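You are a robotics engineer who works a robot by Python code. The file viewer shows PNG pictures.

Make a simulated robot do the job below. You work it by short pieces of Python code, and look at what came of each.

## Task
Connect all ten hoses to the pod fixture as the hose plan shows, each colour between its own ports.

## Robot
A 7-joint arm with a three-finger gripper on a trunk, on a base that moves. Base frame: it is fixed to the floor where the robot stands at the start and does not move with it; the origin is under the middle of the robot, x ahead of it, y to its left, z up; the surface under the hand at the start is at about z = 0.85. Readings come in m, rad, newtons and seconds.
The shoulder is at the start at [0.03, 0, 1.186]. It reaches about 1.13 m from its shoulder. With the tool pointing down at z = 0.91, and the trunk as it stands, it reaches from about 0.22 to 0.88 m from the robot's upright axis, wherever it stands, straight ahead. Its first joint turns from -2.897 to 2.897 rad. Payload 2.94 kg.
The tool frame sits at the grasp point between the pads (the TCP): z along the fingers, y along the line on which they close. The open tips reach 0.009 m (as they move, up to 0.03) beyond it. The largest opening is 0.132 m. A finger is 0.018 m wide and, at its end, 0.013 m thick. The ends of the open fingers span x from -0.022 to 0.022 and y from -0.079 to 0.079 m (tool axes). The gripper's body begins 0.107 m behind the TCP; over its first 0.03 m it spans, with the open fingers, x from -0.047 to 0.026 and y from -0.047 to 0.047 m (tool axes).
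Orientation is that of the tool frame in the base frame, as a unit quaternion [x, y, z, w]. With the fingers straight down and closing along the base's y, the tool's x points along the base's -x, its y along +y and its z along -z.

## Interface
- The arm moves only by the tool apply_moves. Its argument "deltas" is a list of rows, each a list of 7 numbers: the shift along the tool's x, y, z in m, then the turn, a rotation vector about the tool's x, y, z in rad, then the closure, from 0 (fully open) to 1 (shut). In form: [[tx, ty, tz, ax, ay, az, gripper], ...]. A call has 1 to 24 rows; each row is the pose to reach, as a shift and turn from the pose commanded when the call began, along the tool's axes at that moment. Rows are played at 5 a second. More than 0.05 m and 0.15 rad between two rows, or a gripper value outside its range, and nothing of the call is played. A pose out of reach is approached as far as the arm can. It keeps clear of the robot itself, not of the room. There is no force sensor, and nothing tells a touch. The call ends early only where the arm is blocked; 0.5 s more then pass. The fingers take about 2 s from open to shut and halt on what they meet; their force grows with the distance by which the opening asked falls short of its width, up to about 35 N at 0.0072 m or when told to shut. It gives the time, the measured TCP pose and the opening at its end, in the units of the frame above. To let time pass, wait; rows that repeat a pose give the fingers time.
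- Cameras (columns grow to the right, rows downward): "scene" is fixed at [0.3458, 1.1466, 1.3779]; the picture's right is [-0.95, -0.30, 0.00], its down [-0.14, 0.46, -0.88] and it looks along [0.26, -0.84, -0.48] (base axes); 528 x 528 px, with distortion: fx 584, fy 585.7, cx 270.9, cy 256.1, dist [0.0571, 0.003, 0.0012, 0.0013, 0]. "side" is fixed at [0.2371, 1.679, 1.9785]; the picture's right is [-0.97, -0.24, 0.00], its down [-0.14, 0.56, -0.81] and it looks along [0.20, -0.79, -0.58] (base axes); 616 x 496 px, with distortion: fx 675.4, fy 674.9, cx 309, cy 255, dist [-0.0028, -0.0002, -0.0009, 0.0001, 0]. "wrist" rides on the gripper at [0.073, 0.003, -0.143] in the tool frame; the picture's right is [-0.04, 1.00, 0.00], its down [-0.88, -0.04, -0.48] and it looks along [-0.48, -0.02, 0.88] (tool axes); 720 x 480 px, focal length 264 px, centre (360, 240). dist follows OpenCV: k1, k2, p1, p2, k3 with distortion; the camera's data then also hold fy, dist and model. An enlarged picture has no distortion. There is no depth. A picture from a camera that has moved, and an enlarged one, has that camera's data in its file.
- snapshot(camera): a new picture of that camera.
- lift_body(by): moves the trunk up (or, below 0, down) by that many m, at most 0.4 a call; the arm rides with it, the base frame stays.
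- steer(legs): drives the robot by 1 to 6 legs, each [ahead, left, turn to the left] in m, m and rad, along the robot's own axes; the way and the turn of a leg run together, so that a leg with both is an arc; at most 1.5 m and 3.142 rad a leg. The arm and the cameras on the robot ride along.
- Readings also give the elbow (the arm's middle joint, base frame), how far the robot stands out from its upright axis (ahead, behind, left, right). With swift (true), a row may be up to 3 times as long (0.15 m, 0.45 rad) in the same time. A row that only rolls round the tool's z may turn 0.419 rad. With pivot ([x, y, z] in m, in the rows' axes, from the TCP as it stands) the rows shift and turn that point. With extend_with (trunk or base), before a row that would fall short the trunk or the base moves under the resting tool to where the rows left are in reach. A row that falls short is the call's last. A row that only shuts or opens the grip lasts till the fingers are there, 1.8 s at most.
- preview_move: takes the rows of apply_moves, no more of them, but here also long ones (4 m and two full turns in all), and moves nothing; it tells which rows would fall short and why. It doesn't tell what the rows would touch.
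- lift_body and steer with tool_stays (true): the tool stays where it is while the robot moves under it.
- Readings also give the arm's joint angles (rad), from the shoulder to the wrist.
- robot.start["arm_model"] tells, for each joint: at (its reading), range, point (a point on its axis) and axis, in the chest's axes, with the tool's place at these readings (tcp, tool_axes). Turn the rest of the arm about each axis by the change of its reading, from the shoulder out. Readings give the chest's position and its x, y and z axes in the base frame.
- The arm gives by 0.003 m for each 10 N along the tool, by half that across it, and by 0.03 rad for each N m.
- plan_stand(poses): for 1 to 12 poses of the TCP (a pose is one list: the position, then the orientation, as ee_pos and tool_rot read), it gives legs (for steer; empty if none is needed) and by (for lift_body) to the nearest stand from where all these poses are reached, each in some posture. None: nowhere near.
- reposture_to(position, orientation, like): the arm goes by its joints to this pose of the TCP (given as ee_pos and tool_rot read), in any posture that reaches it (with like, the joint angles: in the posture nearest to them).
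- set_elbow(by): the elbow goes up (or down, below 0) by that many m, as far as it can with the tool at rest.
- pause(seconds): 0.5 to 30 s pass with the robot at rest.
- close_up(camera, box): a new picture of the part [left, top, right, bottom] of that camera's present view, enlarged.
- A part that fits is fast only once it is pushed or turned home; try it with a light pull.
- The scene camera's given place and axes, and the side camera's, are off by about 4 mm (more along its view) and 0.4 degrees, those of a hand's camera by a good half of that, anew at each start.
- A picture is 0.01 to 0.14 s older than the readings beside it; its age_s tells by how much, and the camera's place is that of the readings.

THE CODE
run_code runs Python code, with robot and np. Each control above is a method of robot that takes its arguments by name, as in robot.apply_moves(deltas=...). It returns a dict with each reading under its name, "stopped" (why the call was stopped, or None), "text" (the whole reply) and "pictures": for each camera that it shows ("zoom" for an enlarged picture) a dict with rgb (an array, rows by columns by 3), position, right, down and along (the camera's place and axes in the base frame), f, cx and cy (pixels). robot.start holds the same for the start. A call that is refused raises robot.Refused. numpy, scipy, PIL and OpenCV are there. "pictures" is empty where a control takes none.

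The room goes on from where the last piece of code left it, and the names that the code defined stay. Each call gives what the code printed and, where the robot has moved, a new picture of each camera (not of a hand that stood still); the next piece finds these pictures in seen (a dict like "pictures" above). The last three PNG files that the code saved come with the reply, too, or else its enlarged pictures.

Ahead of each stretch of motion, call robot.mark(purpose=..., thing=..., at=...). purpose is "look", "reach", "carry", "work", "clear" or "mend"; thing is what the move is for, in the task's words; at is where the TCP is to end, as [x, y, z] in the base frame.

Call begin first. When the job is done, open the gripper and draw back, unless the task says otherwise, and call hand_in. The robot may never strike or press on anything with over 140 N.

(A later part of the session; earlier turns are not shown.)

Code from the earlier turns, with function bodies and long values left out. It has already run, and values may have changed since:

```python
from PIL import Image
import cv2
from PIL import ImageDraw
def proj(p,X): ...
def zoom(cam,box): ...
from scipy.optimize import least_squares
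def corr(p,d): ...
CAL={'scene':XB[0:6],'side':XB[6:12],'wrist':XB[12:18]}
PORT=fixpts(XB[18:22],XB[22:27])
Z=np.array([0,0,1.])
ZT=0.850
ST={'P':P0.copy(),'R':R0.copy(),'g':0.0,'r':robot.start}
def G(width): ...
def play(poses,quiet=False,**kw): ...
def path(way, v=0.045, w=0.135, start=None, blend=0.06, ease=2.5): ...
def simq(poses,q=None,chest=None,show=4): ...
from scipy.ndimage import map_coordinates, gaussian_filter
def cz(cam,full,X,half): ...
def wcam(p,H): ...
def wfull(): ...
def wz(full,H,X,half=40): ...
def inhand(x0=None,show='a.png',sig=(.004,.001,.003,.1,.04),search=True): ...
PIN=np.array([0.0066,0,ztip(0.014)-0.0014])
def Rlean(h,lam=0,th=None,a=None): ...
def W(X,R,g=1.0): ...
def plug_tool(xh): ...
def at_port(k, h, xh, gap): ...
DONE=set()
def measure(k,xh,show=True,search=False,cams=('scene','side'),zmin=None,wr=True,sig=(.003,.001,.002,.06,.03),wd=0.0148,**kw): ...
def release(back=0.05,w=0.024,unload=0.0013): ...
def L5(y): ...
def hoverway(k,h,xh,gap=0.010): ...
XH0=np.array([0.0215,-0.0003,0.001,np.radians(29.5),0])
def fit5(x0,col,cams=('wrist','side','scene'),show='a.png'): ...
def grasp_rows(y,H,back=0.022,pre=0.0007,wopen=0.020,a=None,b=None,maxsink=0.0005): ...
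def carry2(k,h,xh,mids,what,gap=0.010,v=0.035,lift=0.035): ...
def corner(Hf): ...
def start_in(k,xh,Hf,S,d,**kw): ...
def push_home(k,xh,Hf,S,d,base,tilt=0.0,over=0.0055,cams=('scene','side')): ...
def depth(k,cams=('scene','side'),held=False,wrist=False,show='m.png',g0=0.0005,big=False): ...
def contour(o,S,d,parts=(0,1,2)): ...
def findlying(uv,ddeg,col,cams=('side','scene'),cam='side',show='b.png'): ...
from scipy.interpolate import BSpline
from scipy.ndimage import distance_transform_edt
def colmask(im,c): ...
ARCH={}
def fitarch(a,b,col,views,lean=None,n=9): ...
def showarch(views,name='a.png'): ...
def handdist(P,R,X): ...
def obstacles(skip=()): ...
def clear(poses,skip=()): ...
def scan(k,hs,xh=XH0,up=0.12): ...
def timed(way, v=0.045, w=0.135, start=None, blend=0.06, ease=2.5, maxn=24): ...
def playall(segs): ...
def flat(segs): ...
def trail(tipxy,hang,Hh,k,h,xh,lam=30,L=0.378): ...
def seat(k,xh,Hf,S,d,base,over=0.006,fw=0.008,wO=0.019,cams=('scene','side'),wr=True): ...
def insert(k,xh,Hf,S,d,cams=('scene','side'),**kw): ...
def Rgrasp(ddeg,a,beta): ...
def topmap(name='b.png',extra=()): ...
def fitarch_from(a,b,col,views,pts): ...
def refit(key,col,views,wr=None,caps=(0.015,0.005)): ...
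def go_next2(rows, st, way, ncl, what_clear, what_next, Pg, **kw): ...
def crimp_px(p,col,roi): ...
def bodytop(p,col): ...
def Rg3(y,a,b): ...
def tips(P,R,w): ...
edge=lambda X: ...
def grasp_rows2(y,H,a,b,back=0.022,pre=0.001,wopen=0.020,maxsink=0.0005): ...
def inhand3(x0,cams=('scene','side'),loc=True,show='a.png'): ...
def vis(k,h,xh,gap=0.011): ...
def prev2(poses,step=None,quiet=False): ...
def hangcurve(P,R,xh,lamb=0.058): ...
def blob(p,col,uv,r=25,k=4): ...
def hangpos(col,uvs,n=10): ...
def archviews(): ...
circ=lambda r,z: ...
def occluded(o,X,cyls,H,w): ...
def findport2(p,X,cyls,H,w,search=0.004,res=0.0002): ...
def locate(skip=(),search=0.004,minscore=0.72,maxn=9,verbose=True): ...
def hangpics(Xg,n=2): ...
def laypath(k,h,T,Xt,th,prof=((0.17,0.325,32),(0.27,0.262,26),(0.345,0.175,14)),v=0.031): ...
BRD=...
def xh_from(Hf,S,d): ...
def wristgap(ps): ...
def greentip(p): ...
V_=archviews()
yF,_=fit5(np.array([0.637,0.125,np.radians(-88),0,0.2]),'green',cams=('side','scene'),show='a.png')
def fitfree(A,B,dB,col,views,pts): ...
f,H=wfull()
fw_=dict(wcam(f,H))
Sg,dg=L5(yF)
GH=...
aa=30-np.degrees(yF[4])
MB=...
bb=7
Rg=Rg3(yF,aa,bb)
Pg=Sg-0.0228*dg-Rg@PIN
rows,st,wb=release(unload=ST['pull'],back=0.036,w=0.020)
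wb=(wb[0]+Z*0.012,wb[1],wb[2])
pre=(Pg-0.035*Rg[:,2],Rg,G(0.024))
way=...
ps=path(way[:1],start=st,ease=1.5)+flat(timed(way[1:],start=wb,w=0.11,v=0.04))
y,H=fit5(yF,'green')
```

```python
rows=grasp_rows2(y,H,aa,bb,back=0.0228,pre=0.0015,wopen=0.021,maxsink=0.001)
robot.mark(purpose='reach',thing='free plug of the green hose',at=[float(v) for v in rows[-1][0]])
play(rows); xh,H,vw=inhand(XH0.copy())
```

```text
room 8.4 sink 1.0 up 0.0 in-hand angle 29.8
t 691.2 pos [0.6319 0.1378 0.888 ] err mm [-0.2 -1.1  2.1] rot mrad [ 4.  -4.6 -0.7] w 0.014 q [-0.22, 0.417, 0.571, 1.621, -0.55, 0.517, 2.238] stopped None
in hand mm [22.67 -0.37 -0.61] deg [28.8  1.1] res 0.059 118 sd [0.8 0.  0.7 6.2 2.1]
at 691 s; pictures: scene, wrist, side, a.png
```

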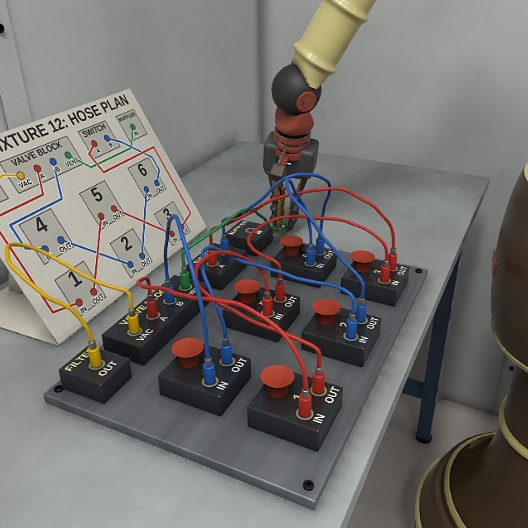

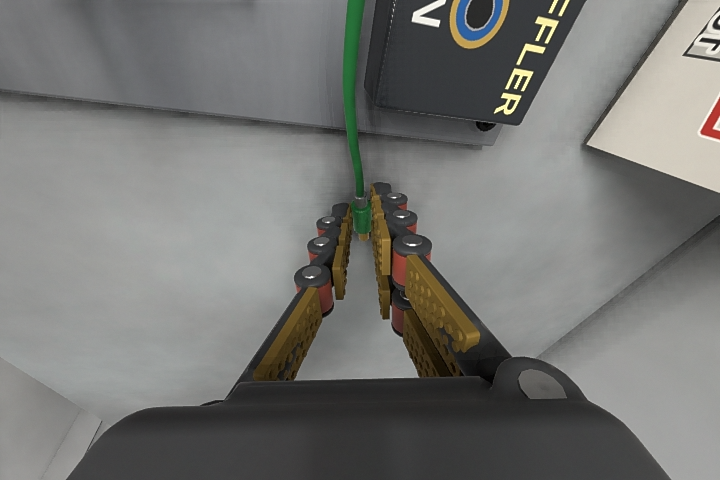

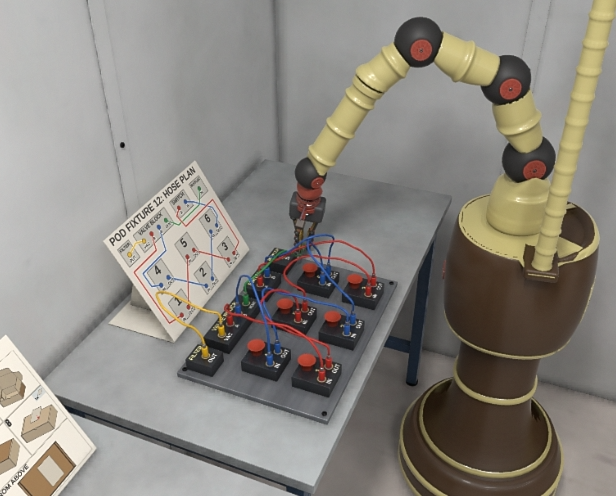

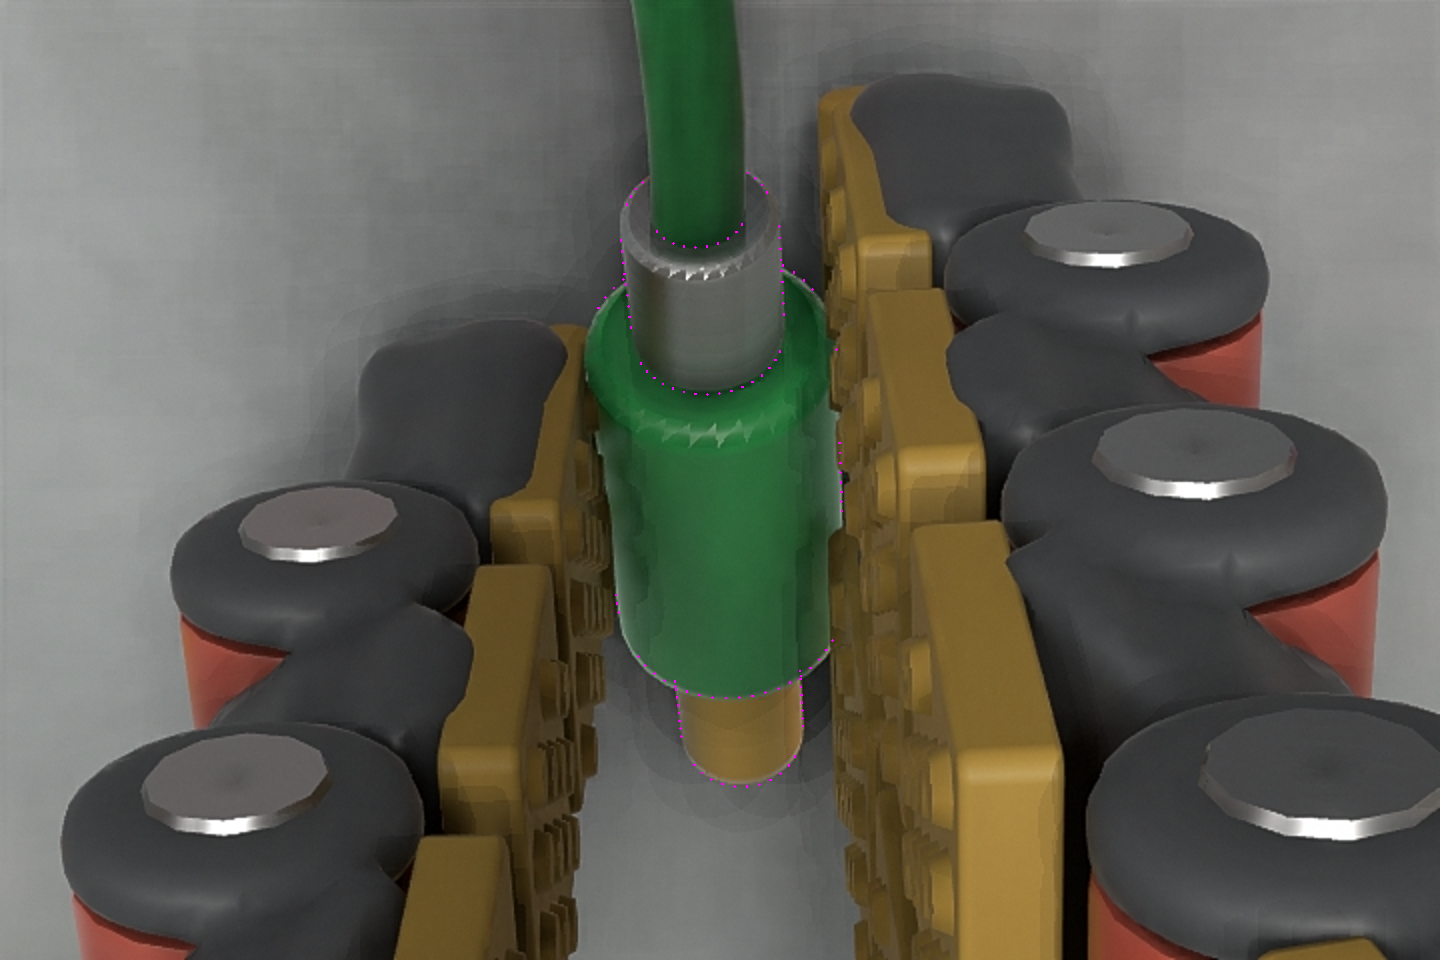

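```python
k='M'; h=80; a_=np.degrees(xh[3])
way=[(ST['P']+np.array([0.001,0.008,0.032]),ST['R'],1),W((0.645,0.175,0.952),Rlean(89,46,a=a_)),W((0.662,0.218,0.982),Rlean(83,16,a=a_))]+hoverway(k,h,xh)
ps=path(way,v=0.025,w=0.10,blend=0.025,ease=2.5); print(len(ps)); t=prev2(ps); print(clear(ps,skip=('green',)),'wrist',wristgap(ps),'board',min(handdist(p,r,BRD).min() for p,r,g in ps)); q=simq(ps,show=3)
St,dt_=plug_tool(xh); print('tip over muffler box',[ (np.round(p+r@(St+0.0148*dt_),3).tolist()) for p,r,g in ps[::2]])
print(min(handdist(p,r,MB).min() for p,r,g in ps))
```

```text
19
every row is in reach
{} wrist 0.2634886358029547 board 0.1169128736795833
0 [0.6323 0.14   0.8906] [-0.22  0.42  0.57  1.61 -0.54  0.53  2.23] 
3 [0.6362 0.1508 0.9329] [-0.18  0.39  0.48  1.65 -0.24  0.56  1.92] 
6 [0.6425 0.159  0.9643] [-0.06  0.39  0.42  1.63  0.27  0.67  1.42] 
9 [0.6499 0.1736 0.9824] [0.04 0.4  0.44 1.6  0.66 0.8  1.09] 
12 [0.6577 0.1916 0.9933] [0.12 0.43 0.49 1.57 0.98 0.94 0.84] 
15 [0.6654 0.2098 0.9829] [0.17 0.51 0.56 1.53 1.25 1.11 0.63] 
18 [0.6668 0.2132 0.9502] [0.18 0.58 0.59 1.49 1.31 1.14 0.56] 
tip over muffler box [[0.639, 0.104, 0.855], [0.64, 0.113, 0.885], [0.642, 0.126, 0.901], [0.644, 0.14, 0.917], [0.647, 0.158, 0.929], [0.653, 0.179, 0.935], [0.659, 0.201, 0.943], [0.666, 0.222, 0.941], [0.671, 0.238, 0.925], [0.671, 0.238, 0.906]]
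0.018209329135917864
at 691 s; pictures: scene, wrist, side
```

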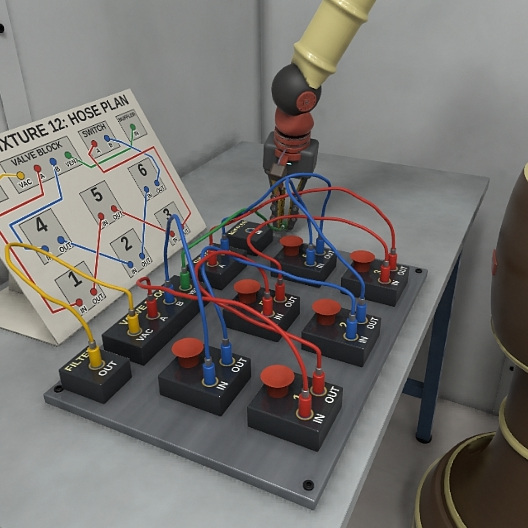

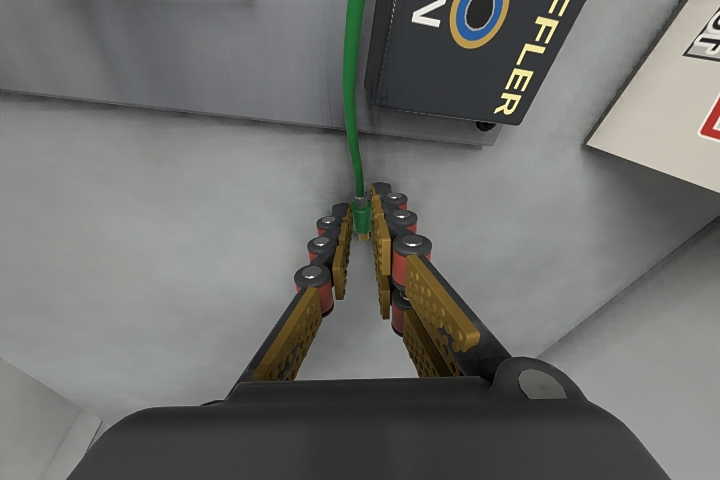

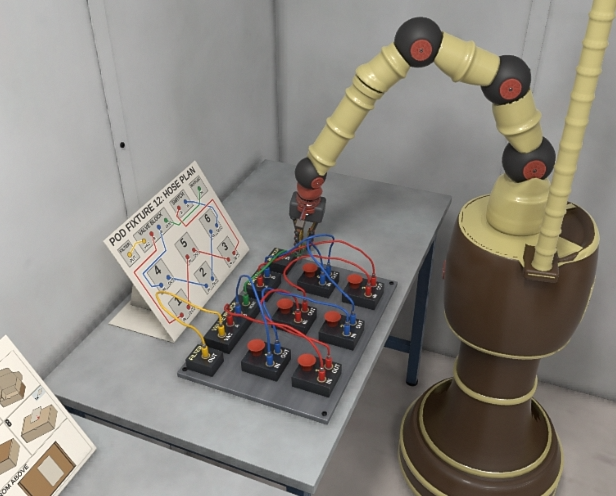

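```python
robot.mark(purpose='carry',thing='green hose plug to MUFFLER IN',at=[float(v) for v in at_port(k,h,xh,-0.0145)[0]])
play(ps); xh,Hf,S,d=measure(k,xh,search=True)
```

```text
t 695.6 pos [0.6672 0.2101 0.9515] err mm [ 0.4 -3.1  1.3] rot mrad [1.5 0.  1.3] w 0.014 q [0.178, 0.572, 0.585, 1.499, 1.312, 1.136, 0.553] stopped None
M [-1.7 -0.2] 0.96 0.5; SB [-1.6 -0.4] 0.76 0.5; SA [0. 0.] 0.0 0.2; 6O [-1.1 -0.3] 0.9 0.5; 6I [-1.1 -0.4] 0.46 0.5; VENT [0. 0.] 0.0 0.5; 5O [-0.9 -0.7] 0.82 0.6; VB [0. 0.] 0.0 0.1; 5I [-1.  -0.8] 0.74 0.5; 3O [-0.  -0.4] 0.92 0.6; 3I [0. 0.] 0.0 0.6; VA [0. 0.] 0.0 0.1; 2O [-0.4 -1.1] 0.86 0.6; VAC [0. 0.] 0.0 0.1; 2I [-0.5 -1.3] 0.26 0.6; 
corr mm [ 1.7 -0.2  0.8] mrad [-1.   1.5  1.1] rms 0.29 7
in hand [22.8 -0.4 -0.5] [28.5  0.9] res 0.01 412 | tip-port mm [ 0.77 -3.94 11.76] tilt deg [-0.3 -0.4]
at 696 s; pictures: scene, wrist, side, m.png
```

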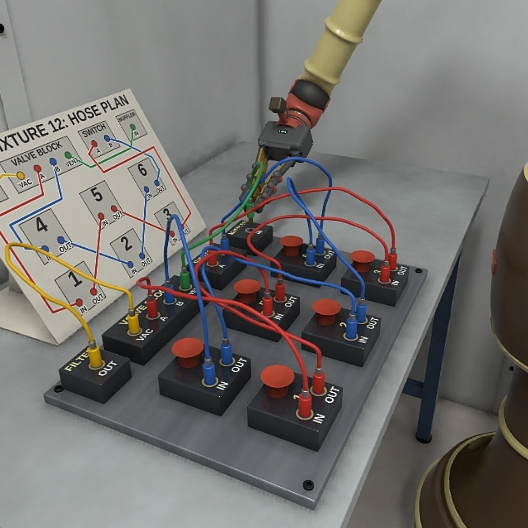

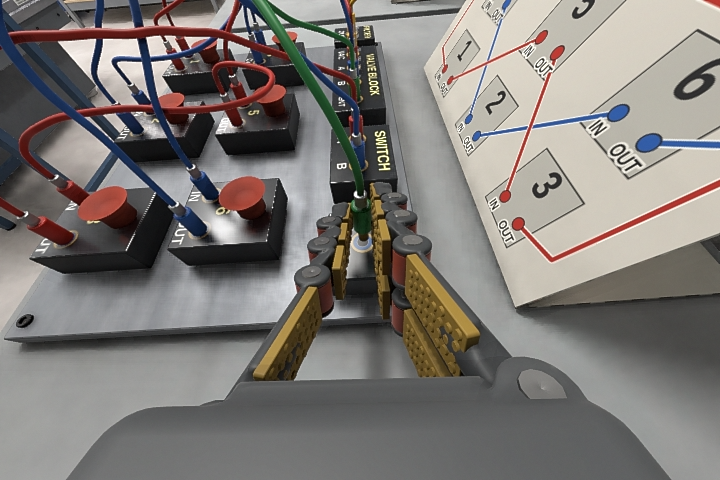

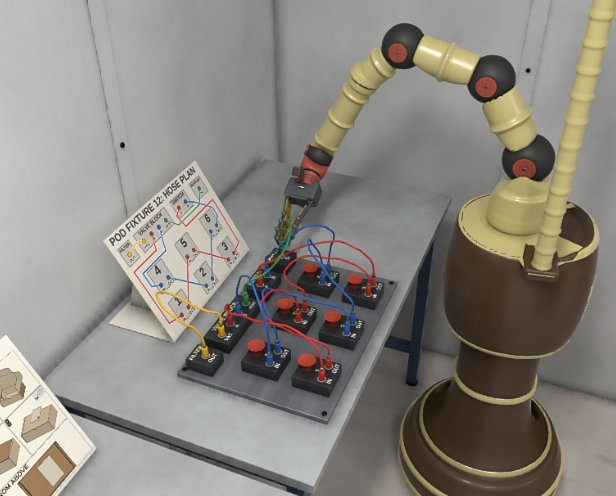

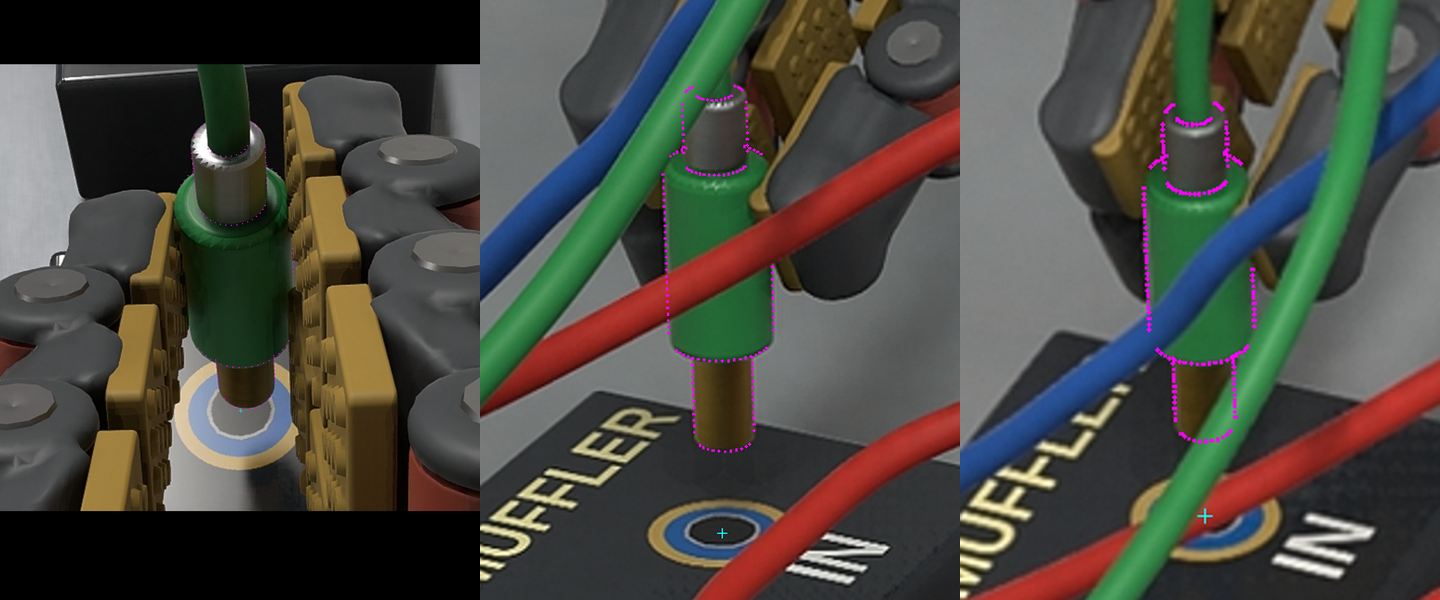

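```python
res=insert(k,xh,Hf,S,d,fw=0.005)
```

```text
t 696.9 pos [0.6673 0.2131 0.9389] err mm [ 1.6 -3.7  6.2] rot mrad [13.7 -4.1  1.9] w 0.014 q [0.175, 0.607, 0.597, 1.477, 1.335, 1.147, 0.522] stopped None
corr mm [1.4 0.2 0.2] mrad [-2.1  2.1  3. ] rms 0.34 6
in hand [22.9 -0.4 -0.4] [28.3  0.9] res 0.01 362 | tip-port mm [ 0.39  0.26 -1.7 ] tilt deg [0.1 0.5]
corner minus shoulder mm -3.6
corr mm [ 1.4  0.5 -0.1] mrad [-1.2  2.3  1.9] rms 0.33 5
in hand [22.8 -0.3 -0.6] [27.9  0.9] res 0.01 307 | tip-port mm [ 0.14 -0.45 -9.89] tilt deg [0.  0.2]
stage 1: arm gives 4.2 mm, corner 1.1 mm
t 701.0 pos [0.6672 0.2188 0.9295] err mm [ 0.6 -3.   5.8] rot mrad [12.3 -6.6  3.5] w 0.014 q [0.166, 0.621, 0.602, 1.468, 1.349, 1.143, 0.508] stopped None
corr mm [1.7 0.3 0.2] mrad [-0.4  1.8  1.6] rms 0.33 6
M shoulder gap mm 0.31 at [-0.  -0.1] tilt [-0.7  1.5] res 0.02 176
pressed: arm gives 4.2 mm, finger corner 1.1 mm
t 702.2 pos [0.667  0.2192 0.9306] err mm [ 0.4 -2.6  1.1] rot mrad [-0.8 -2.3  3.9] w 0.014 q [0.162, 0.607, 0.602, 1.478, 1.346, 1.127, 0.513] stopped None
corr mm [ 1.5  0.5 -0. ] mrad [0.9 1.8 1.1] rms 0.32 6
M shoulder gap mm -0.29 at [-0.  0.] tilt [-1.1  0.1] res 0.02 180
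pulled: arm gives 1.2 mm, hand rose 0.4 mm
at 702 s; pictures: scene, wrist, side, m.png
```

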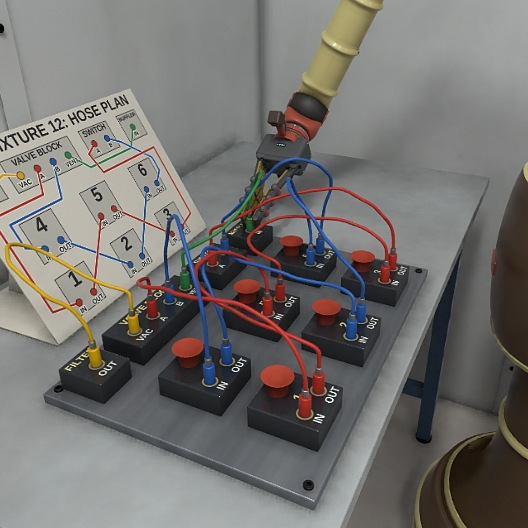

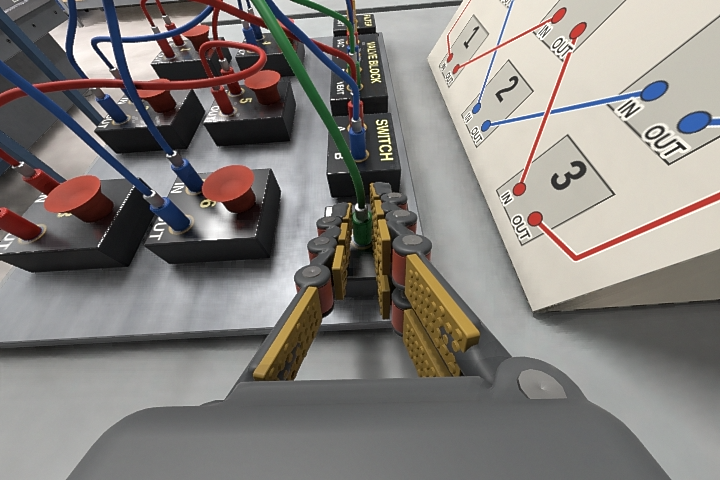

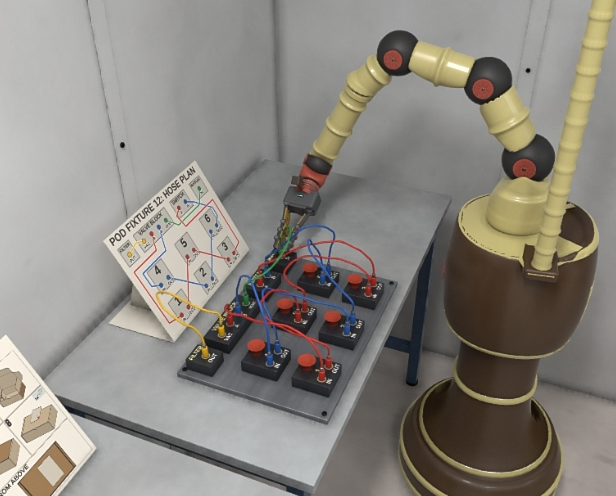

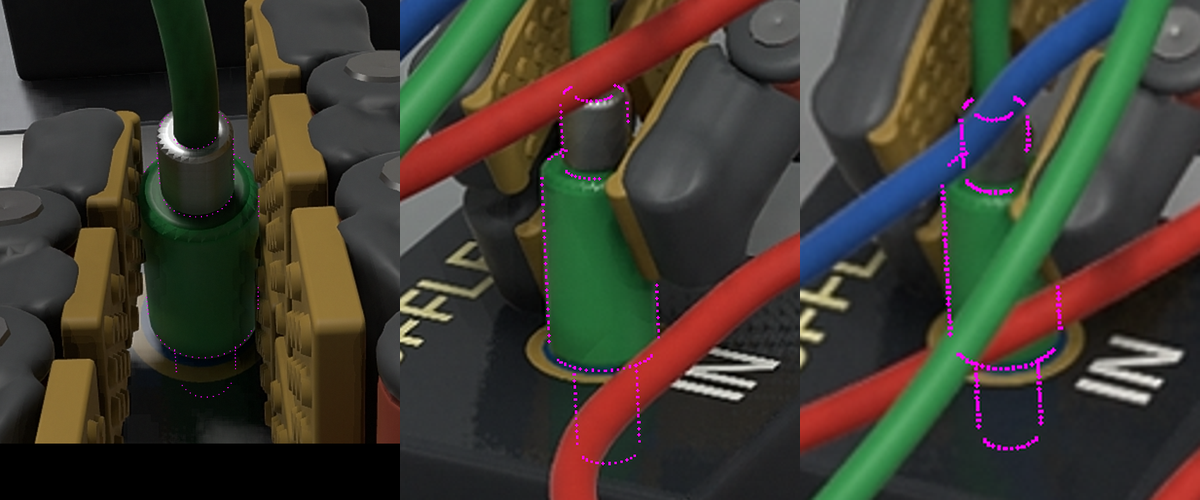

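```python
for i in range(2): depth('M',held=True,show=None)
depth('M',held=True,show=None,cams=('scene',))
p=robot.snapshot(camera='scene')['pictures']['scene']; ims=[]
for kk in ['M','SB','VENT','6O']:
    z=cz('scene',p,PORT[kk]+Z*0.012,44); u,v=proj(z,PORT[kk]+Z*0.014)[0]; s=0.028*z['f']/((PORT[kk]-z['position'])@z['along'])
    ims.append(np.array(Image.fromarray(z['rgb']).crop((int(u-s*.7),int(v-s),int(u+s*.7),int(v+s))).resize((420,600),Image.LANCZOS)))
Image.fromarray(np.hstack(ims)).save('a.png')
```

```text
corr mm [ 1.5  0.5 -0. ] mrad [0.9 1.8 1.1] rms 0.31 6
M shoulder gap mm -0.29 at [-0.  0.] tilt [-1.1  0.1] res 0.01 177
corr mm [ 1.5  0.5 -0. ] mrad [0.9 1.8 1.1] rms 0.31 6
M shoulder gap mm -0.27 at [-0.  0.] tilt [-1.1  0.1] res 0.02 179
corr mm [ 1.5  0.5 -0. ] mrad [0.9 1.8 1.1] rms 0.32 6
M shoulder gap mm -0.21 at [-0.  0.] tilt [-1.1  0.1] res 0.05 124
at 702 s; pictures: a.png
```

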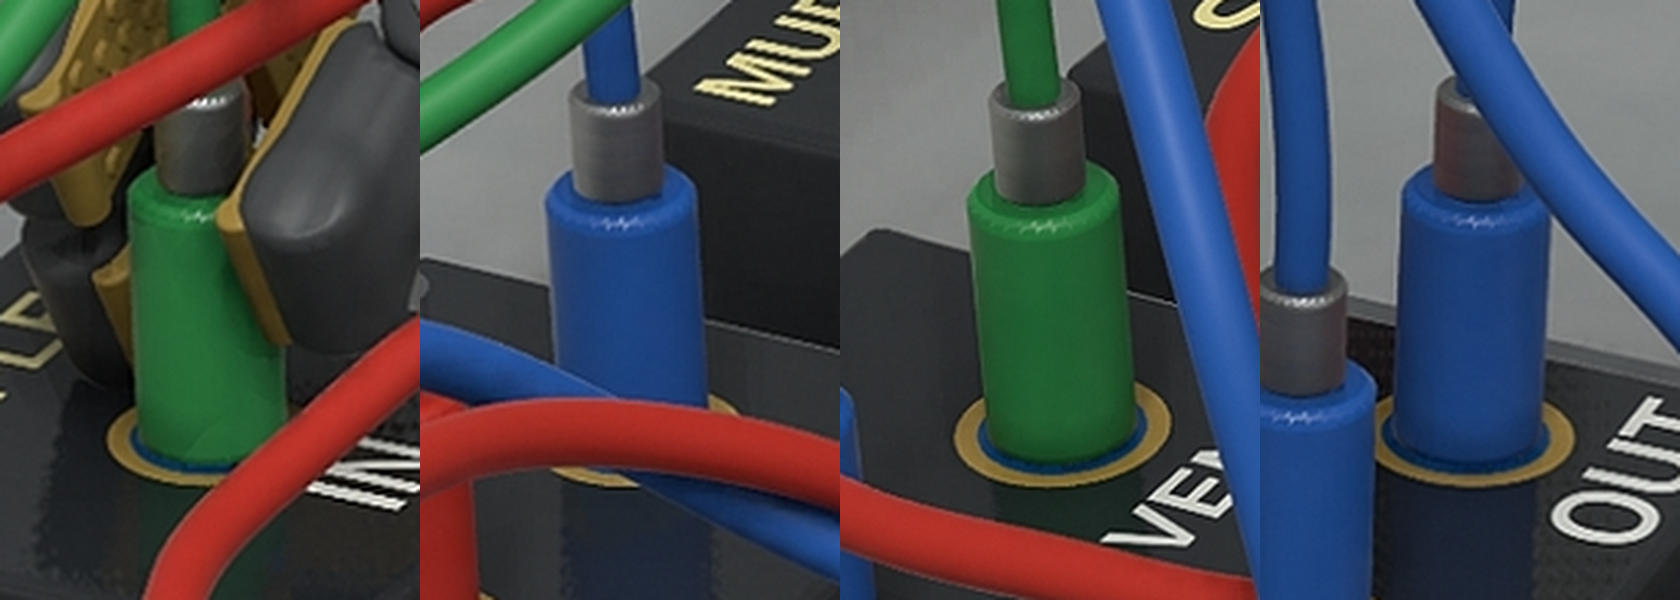

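```python
DONE.add('M'); print(len(DONE))
order=['F','VAC','VA','VB','VENT','SA','SB','M','1I','1O','2I','2O','3I','3O','4I','4O','5I','5O','6I','6O']
for kk in order:
    if kk!='M':
        try: depth(kk,show=None)
        except Exception as e: print(kk,'fit failed',e)
def sheet(cam,name):
    p=robot.snapshot(camera=cam)['pictures'][cam]; ims=[]
    for kk in order:
        z=cz(cam,p,PORT[kk]+Z*0.012,44 if cam=='scene' else 41); u,v=proj(z,PORT[kk]+Z*0.016)[0]; s=0.032*z['f']/((PORT[kk]-z['position'])@z['along'])
        I=Image.fromarray(z['rgb']).crop((int(u-s*.7),int(v-s),int(u+s*.7),int(v+s))).resize((210,300),Image.LANCZOS); ImageDraw.Draw(I).text((4,4),kk,fill=(255,255,0)); ims.append(np.array(I))
    ims.append(np.zeros_like(ims[0])); Image.fromarray(np.vstack([np.hstack(ims[i:i+7]) for i in(0,7,14)])).save(name)
sheet('scene','a.png'); sheet('side','b.png')
```

```text
20
F shoulder gap mm 0.52 at [0.2 0.1] tilt [-1.6 -0.2] res 0.01 180
VAC shoulder gap mm 0.38 at [ 0.1 -0.2] tilt [-1.3  1.2] res 0.01 182
VA shoulder gap mm 0.26 at [ 0.1 -0. ] tilt [-1.2  0.6] res 0.01 167
VB shoulder gap mm -0.08 at [0. 0.] tilt [-0.9 -0.3] res 0.01 170
VENT shoulder gap mm 0.22 at [-0.1 -0. ] tilt [-0.1  0.4] res 0.01 178
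SA shoulder gap mm -0.30 at [-0. -0.] tilt [-0.9  0.7] res 0.00 153
SB shoulder gap mm -0.01 at [0.1 0.1] tilt [-0.7 -0.7] res 0.00 180
1I shoulder gap mm -0.22 at [-0.1 -0. ] tilt [0.1 0.2] res 0.01 179
1O shoulder gap mm -0.13 at [0. 0.] tilt [-0.8 -0.4] res 0.01 176
2I shoulder gap mm 0.68 at [-0.1 -0. ] tilt [-0.1  0.2] res 0.01 183
2O shoulder gap mm 0.41 at [ 0. -0.] tilt [-0.8  0.4] res 0.01 173
3I shoulder gap mm -0.24 at [ 0.1 -0. ] tilt [-0.6  0.8] res 0.01 180
3O shoulder gap mm 0.05 at [ 0.1 -0.1] tilt [-1.2  0.9] res 0.00 180
4I shoulder gap mm 0.07 at [0.  0.1] tilt [-0.7 -0.6] res 0.00 179
4O shoulder gap mm -0.14 at [ 0.2 -0.1] tilt [-1.7  1.6] res 0.01 178
5I shoulder gap mm -0.04 at [ 0.1 -0.1] tilt [-1.3  1.3] res 0.00 178
5O shoulder gap mm -0.04 at [ 0. -0.] tilt [-0.9  0.6] res 0.00 179
6I shoulder gap mm -0.01 at [ 0.  -0.1] tilt [-0.8  0.7] res 0.00 178
6O shoulder gap mm 0.20 at [-0.1  0. ] tilt [ 0.  -0.2] res 0.00 169
at 702 s; pictures: a.png, b.png
```

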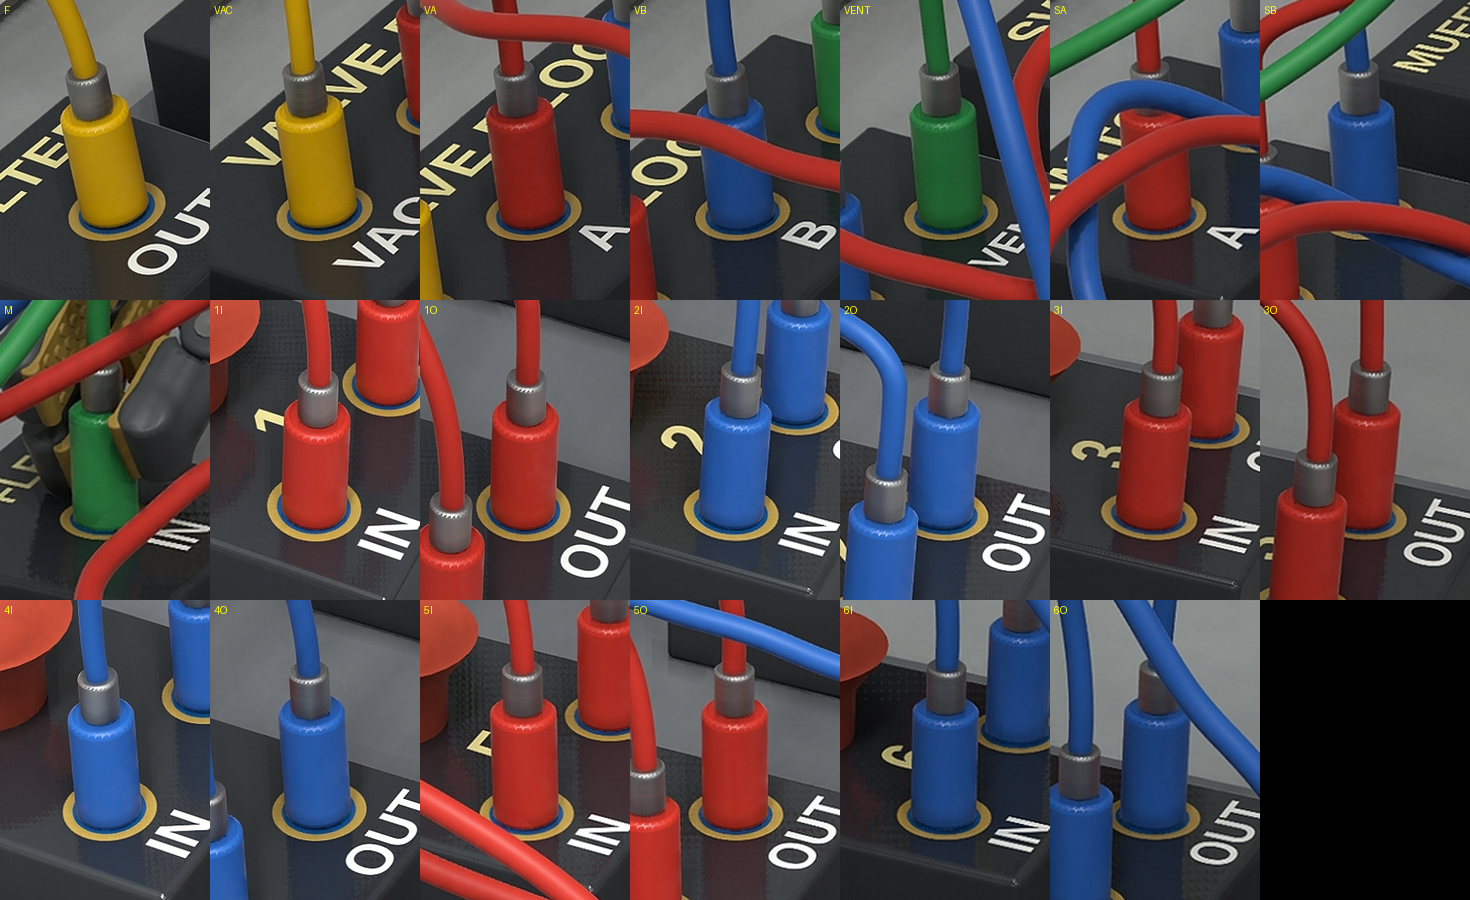

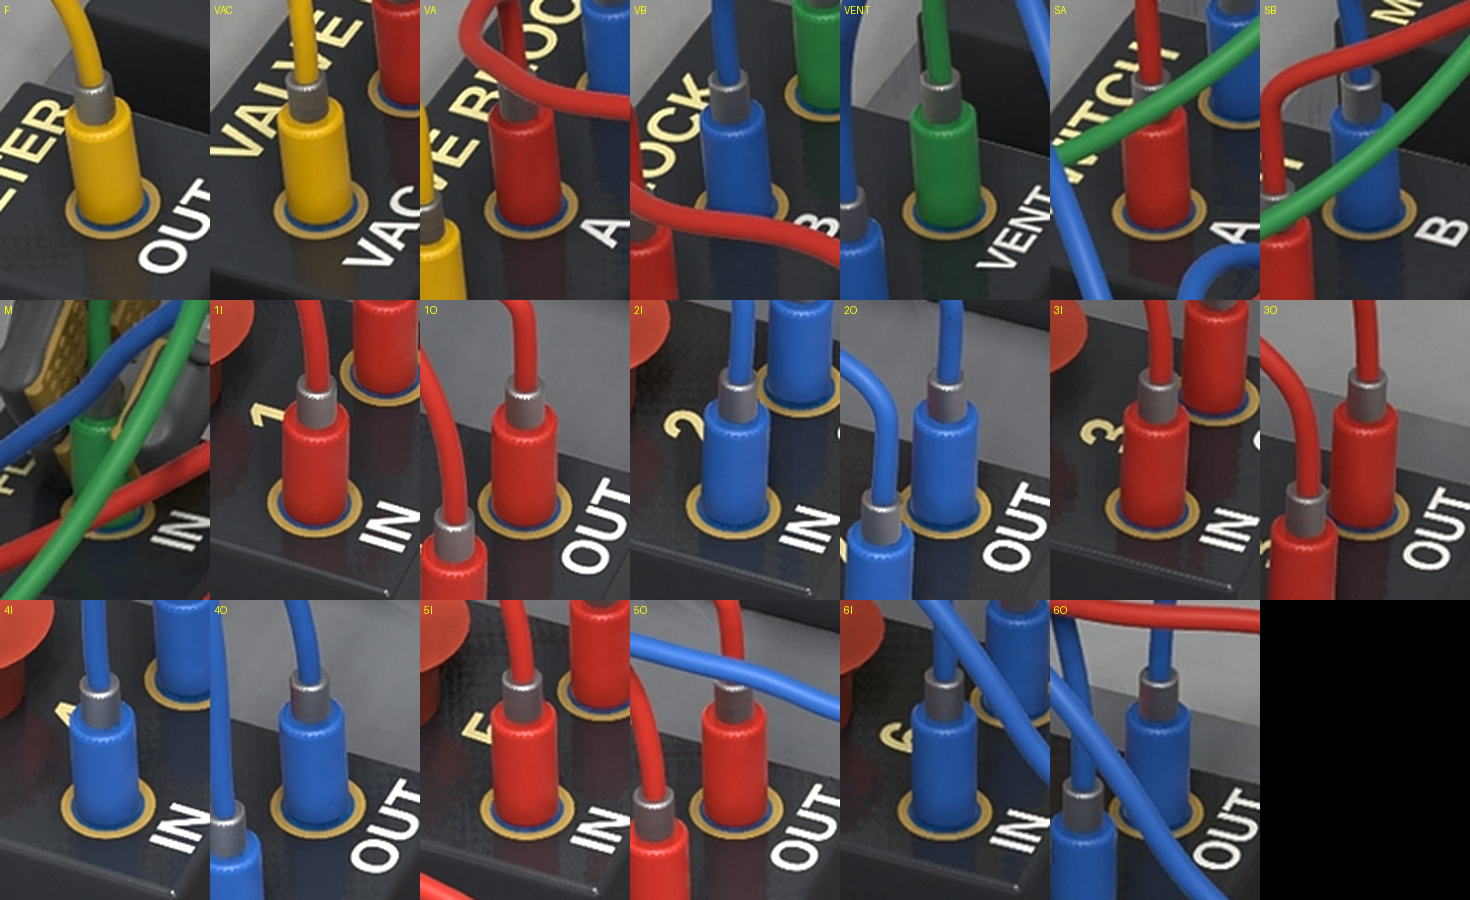

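```python
rows,st,wb=release(unload=ST['pull'],back=0.05,w=0.022)
wb=(wb[0]+Z*0.004,wb[1],wb[2])
end=(np.array([0.635,0.045,1.07]),ST['R'].copy(),0.0)
ps=path([wb,end],start=st,v=0.03,ease=2.5,blend=0.03); print(len(ps)); t=prev2(ps); assert 'every row' in t
print([round(p[2],2) for p in ps], clear(ps[2:],skip=('M','green')),wristgap(ps))
robot.mark(purpose='clear',thing='green plug seated in MUFFLER IN',at=[float(v) for v in end[0]])
play(rows+ps)
depth('M',show=None); depth('VENT',show=None); depth('SB',show=None); depth('SA',show=None); depth('6O',show=None)
zb=corr(zoom('side',[95,150,260,350]),CAL['side'])
C=np.array([[0.845,0.585,0.852],[0.787,0.169,0.852]]); up=np.array([0.147,-0.0205,0.258]); Q=np.array([C[0]+up,C[1]+up,C[1],C[0]])
Hm=cv2.getPerspectiveTransform(proj(zb,Q).astype(np.float32),np.array([[0,0],[1050,0],[1050,745],[0,745]],np.float32))
Image.fromarray(cv2.warpPerspective(zb['rgb'],Hm,(1050,745),flags=cv2.INTER_CUBIC)).save('a.png')
za=zoom('scene',[0,140,440,520]); zd=zoom('side',[170,205,410,425]); n_=min(za['rgb'].shape[0],zd['rgb'].shape[0])
I=Image.fromarray(np.hstack([za['rgb'][:n_],zd['rgb'][:n_]])); I.resize((int(I.width*1.5),int(I.height*1.5)),Image.LANCZOS).save('b.png')
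```

```text
13
every row is in reach
[0.83, 0.83, 0.83, 0.75, 0.65, 0.55, 0.46, 0.36, 0.27, 0.17, 0.08, 0.02, 0.0] {} 0.2553515687505172
t 706.8 pos [0.6349 0.0437 1.0719] err mm [-0.1 -1.3  1.9] rot mrad [ 3.  -3.6 -0.1] w 0.1316 q [0.468, 0.443, 0.485, 1.524, 1.037, 1.368, 0.679] stopped None
M shoulder gap mm -0.42 at [ 0.1 -0.2] tilt [-2.1  2. ] res 0.01 172
VENT shoulder gap mm 0.23 at [-0.1 -0. ] tilt [-0.1  0.3] res 0.01 178
SB shoulder gap mm 0.03 at [0.1 0.1] tilt [-0.6 -0.7] res 0.00 179
SA shoulder gap mm -0.27 at [ 0. -0.] tilt [-0.8  0.7] res 0.00 154
6O shoulder gap mm 0.22 at [-0.1  0. ] tilt [ 0.  -0.3] res 0.00 169
at 707 s; pictures: scene, wrist, side, a.png, b.png
```

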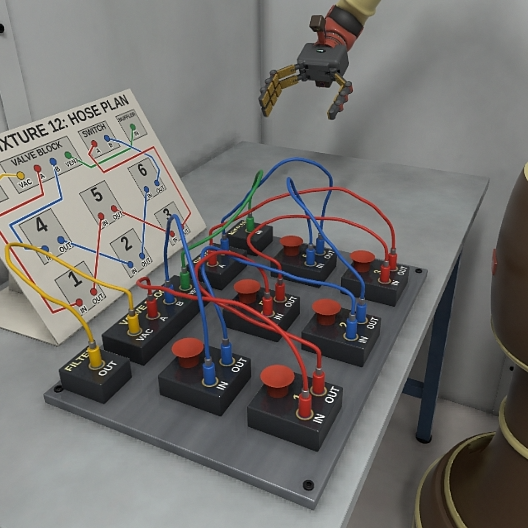

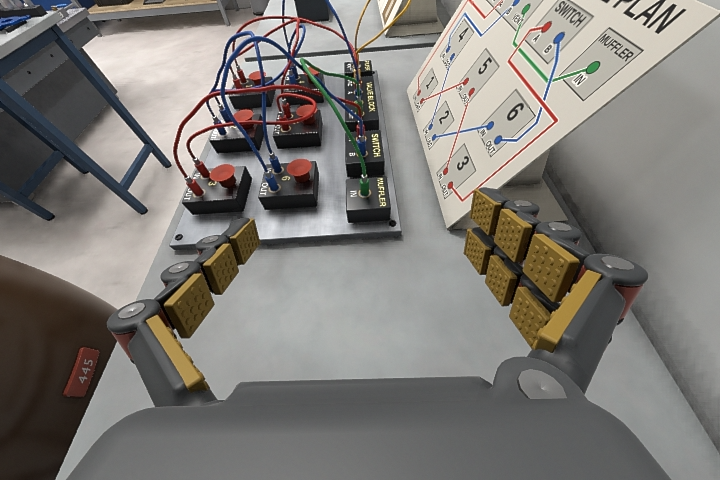

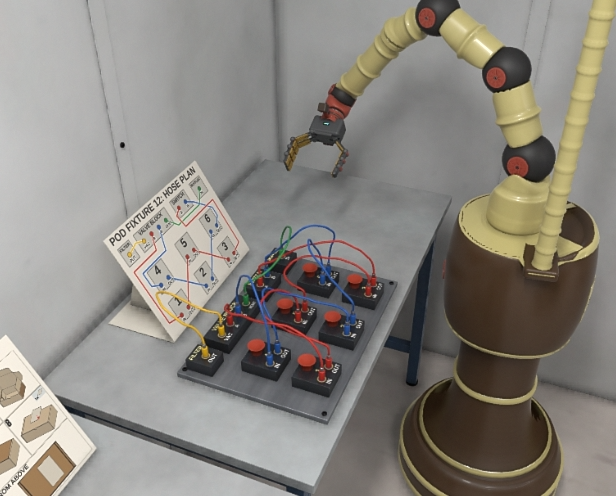

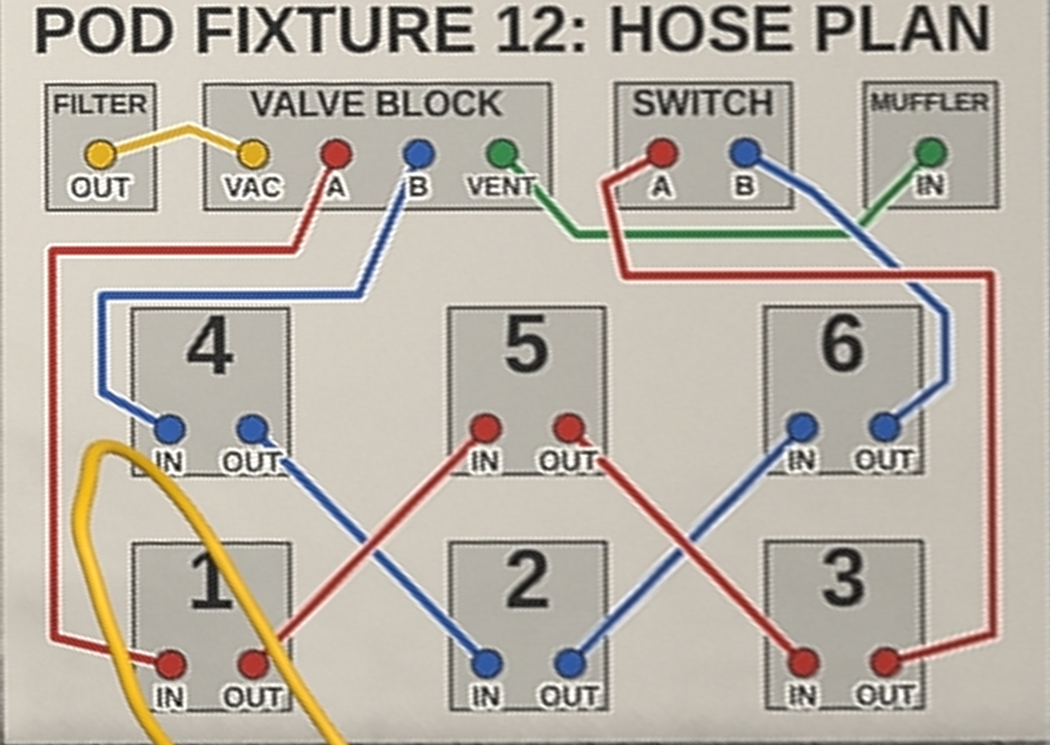

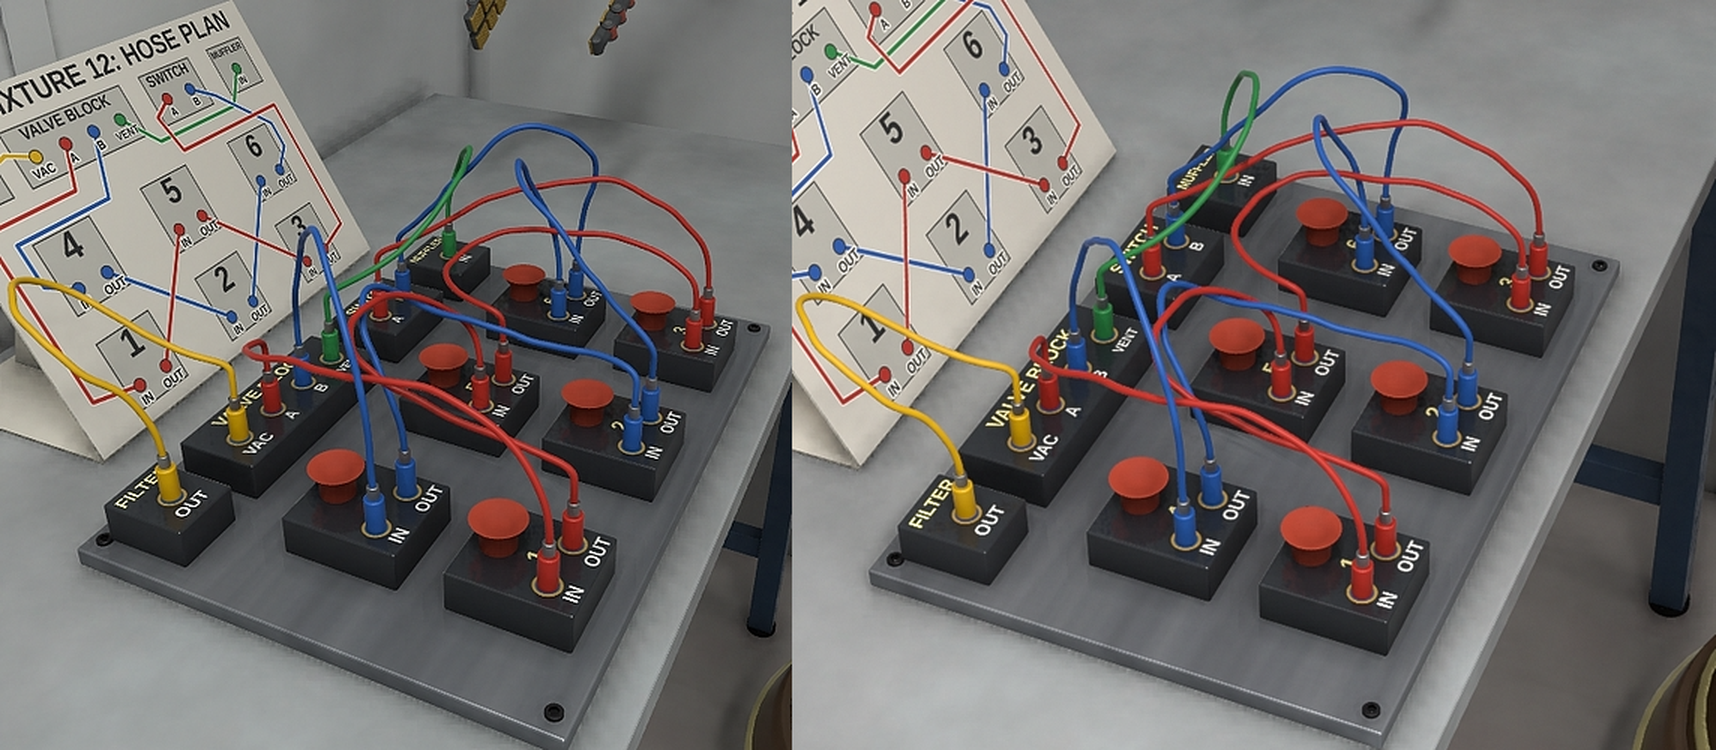

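```python
ims=[]
f,H=wfull()
for z in [wz(f,H,PORT['M']+Z*0.015)]+[cz(c,robot.snapshot(camera=c)['pictures'][c],PORT['M']+Z*0.012,44 if c=='scene' else 41) for c in('scene','side')]:
    u,v=proj(z,PORT['M']+Z*0.016)[0]; s=0.036*z['f']/((PORT['M']-z['position'])@z['along'])
    ims.append(np.array(Image.fromarray(z['rgb']).crop((int(u-s*.8),int(v-s),int(u+s*.8),int(v+s))).resize((480,600),Image.LANCZOS)))
Image.fromarray(np.hstack(ims)).save('a.png'); depth('M',wrist=True,show=None)
```

```text
corr mm [2.  0.3 0.4] mrad [-0.7  1.8  2.4] rms 0.36 8
M shoulder gap mm 0.26 at [0.  0.1] tilt [-1.3  0.3] res 0.01 264
at 707 s; pictures: a.png
```

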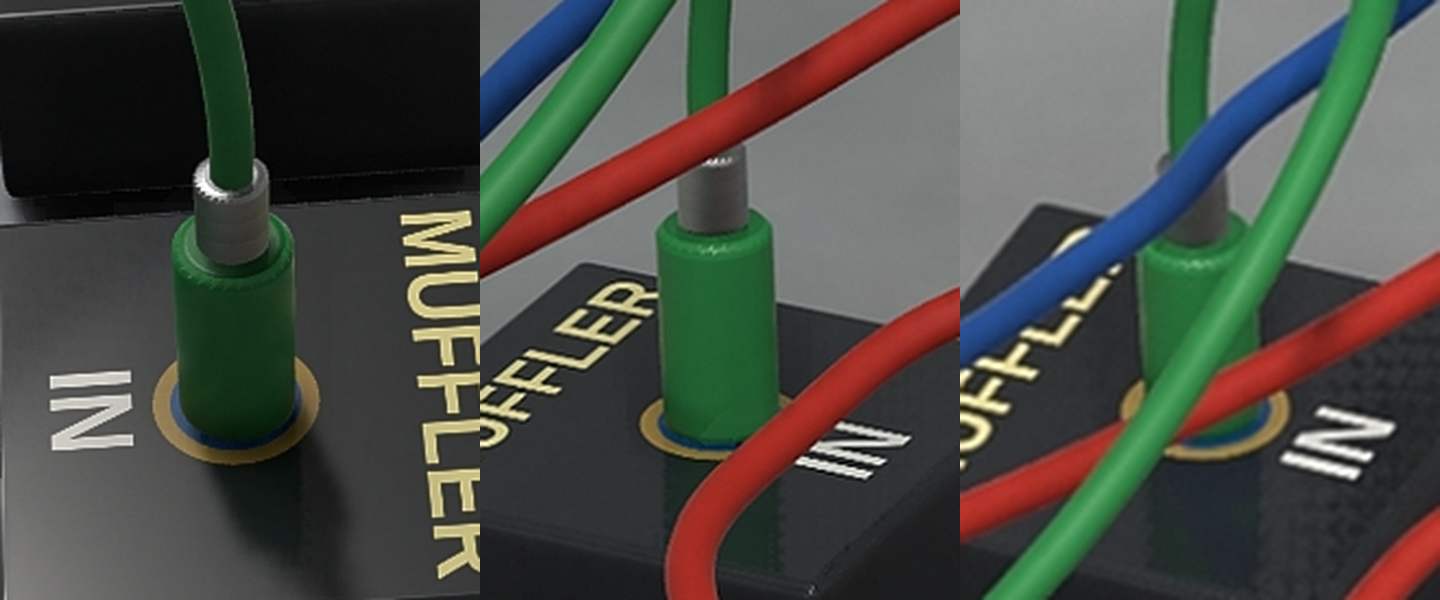

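Request:
hand_in()

```text
Handed in.
```

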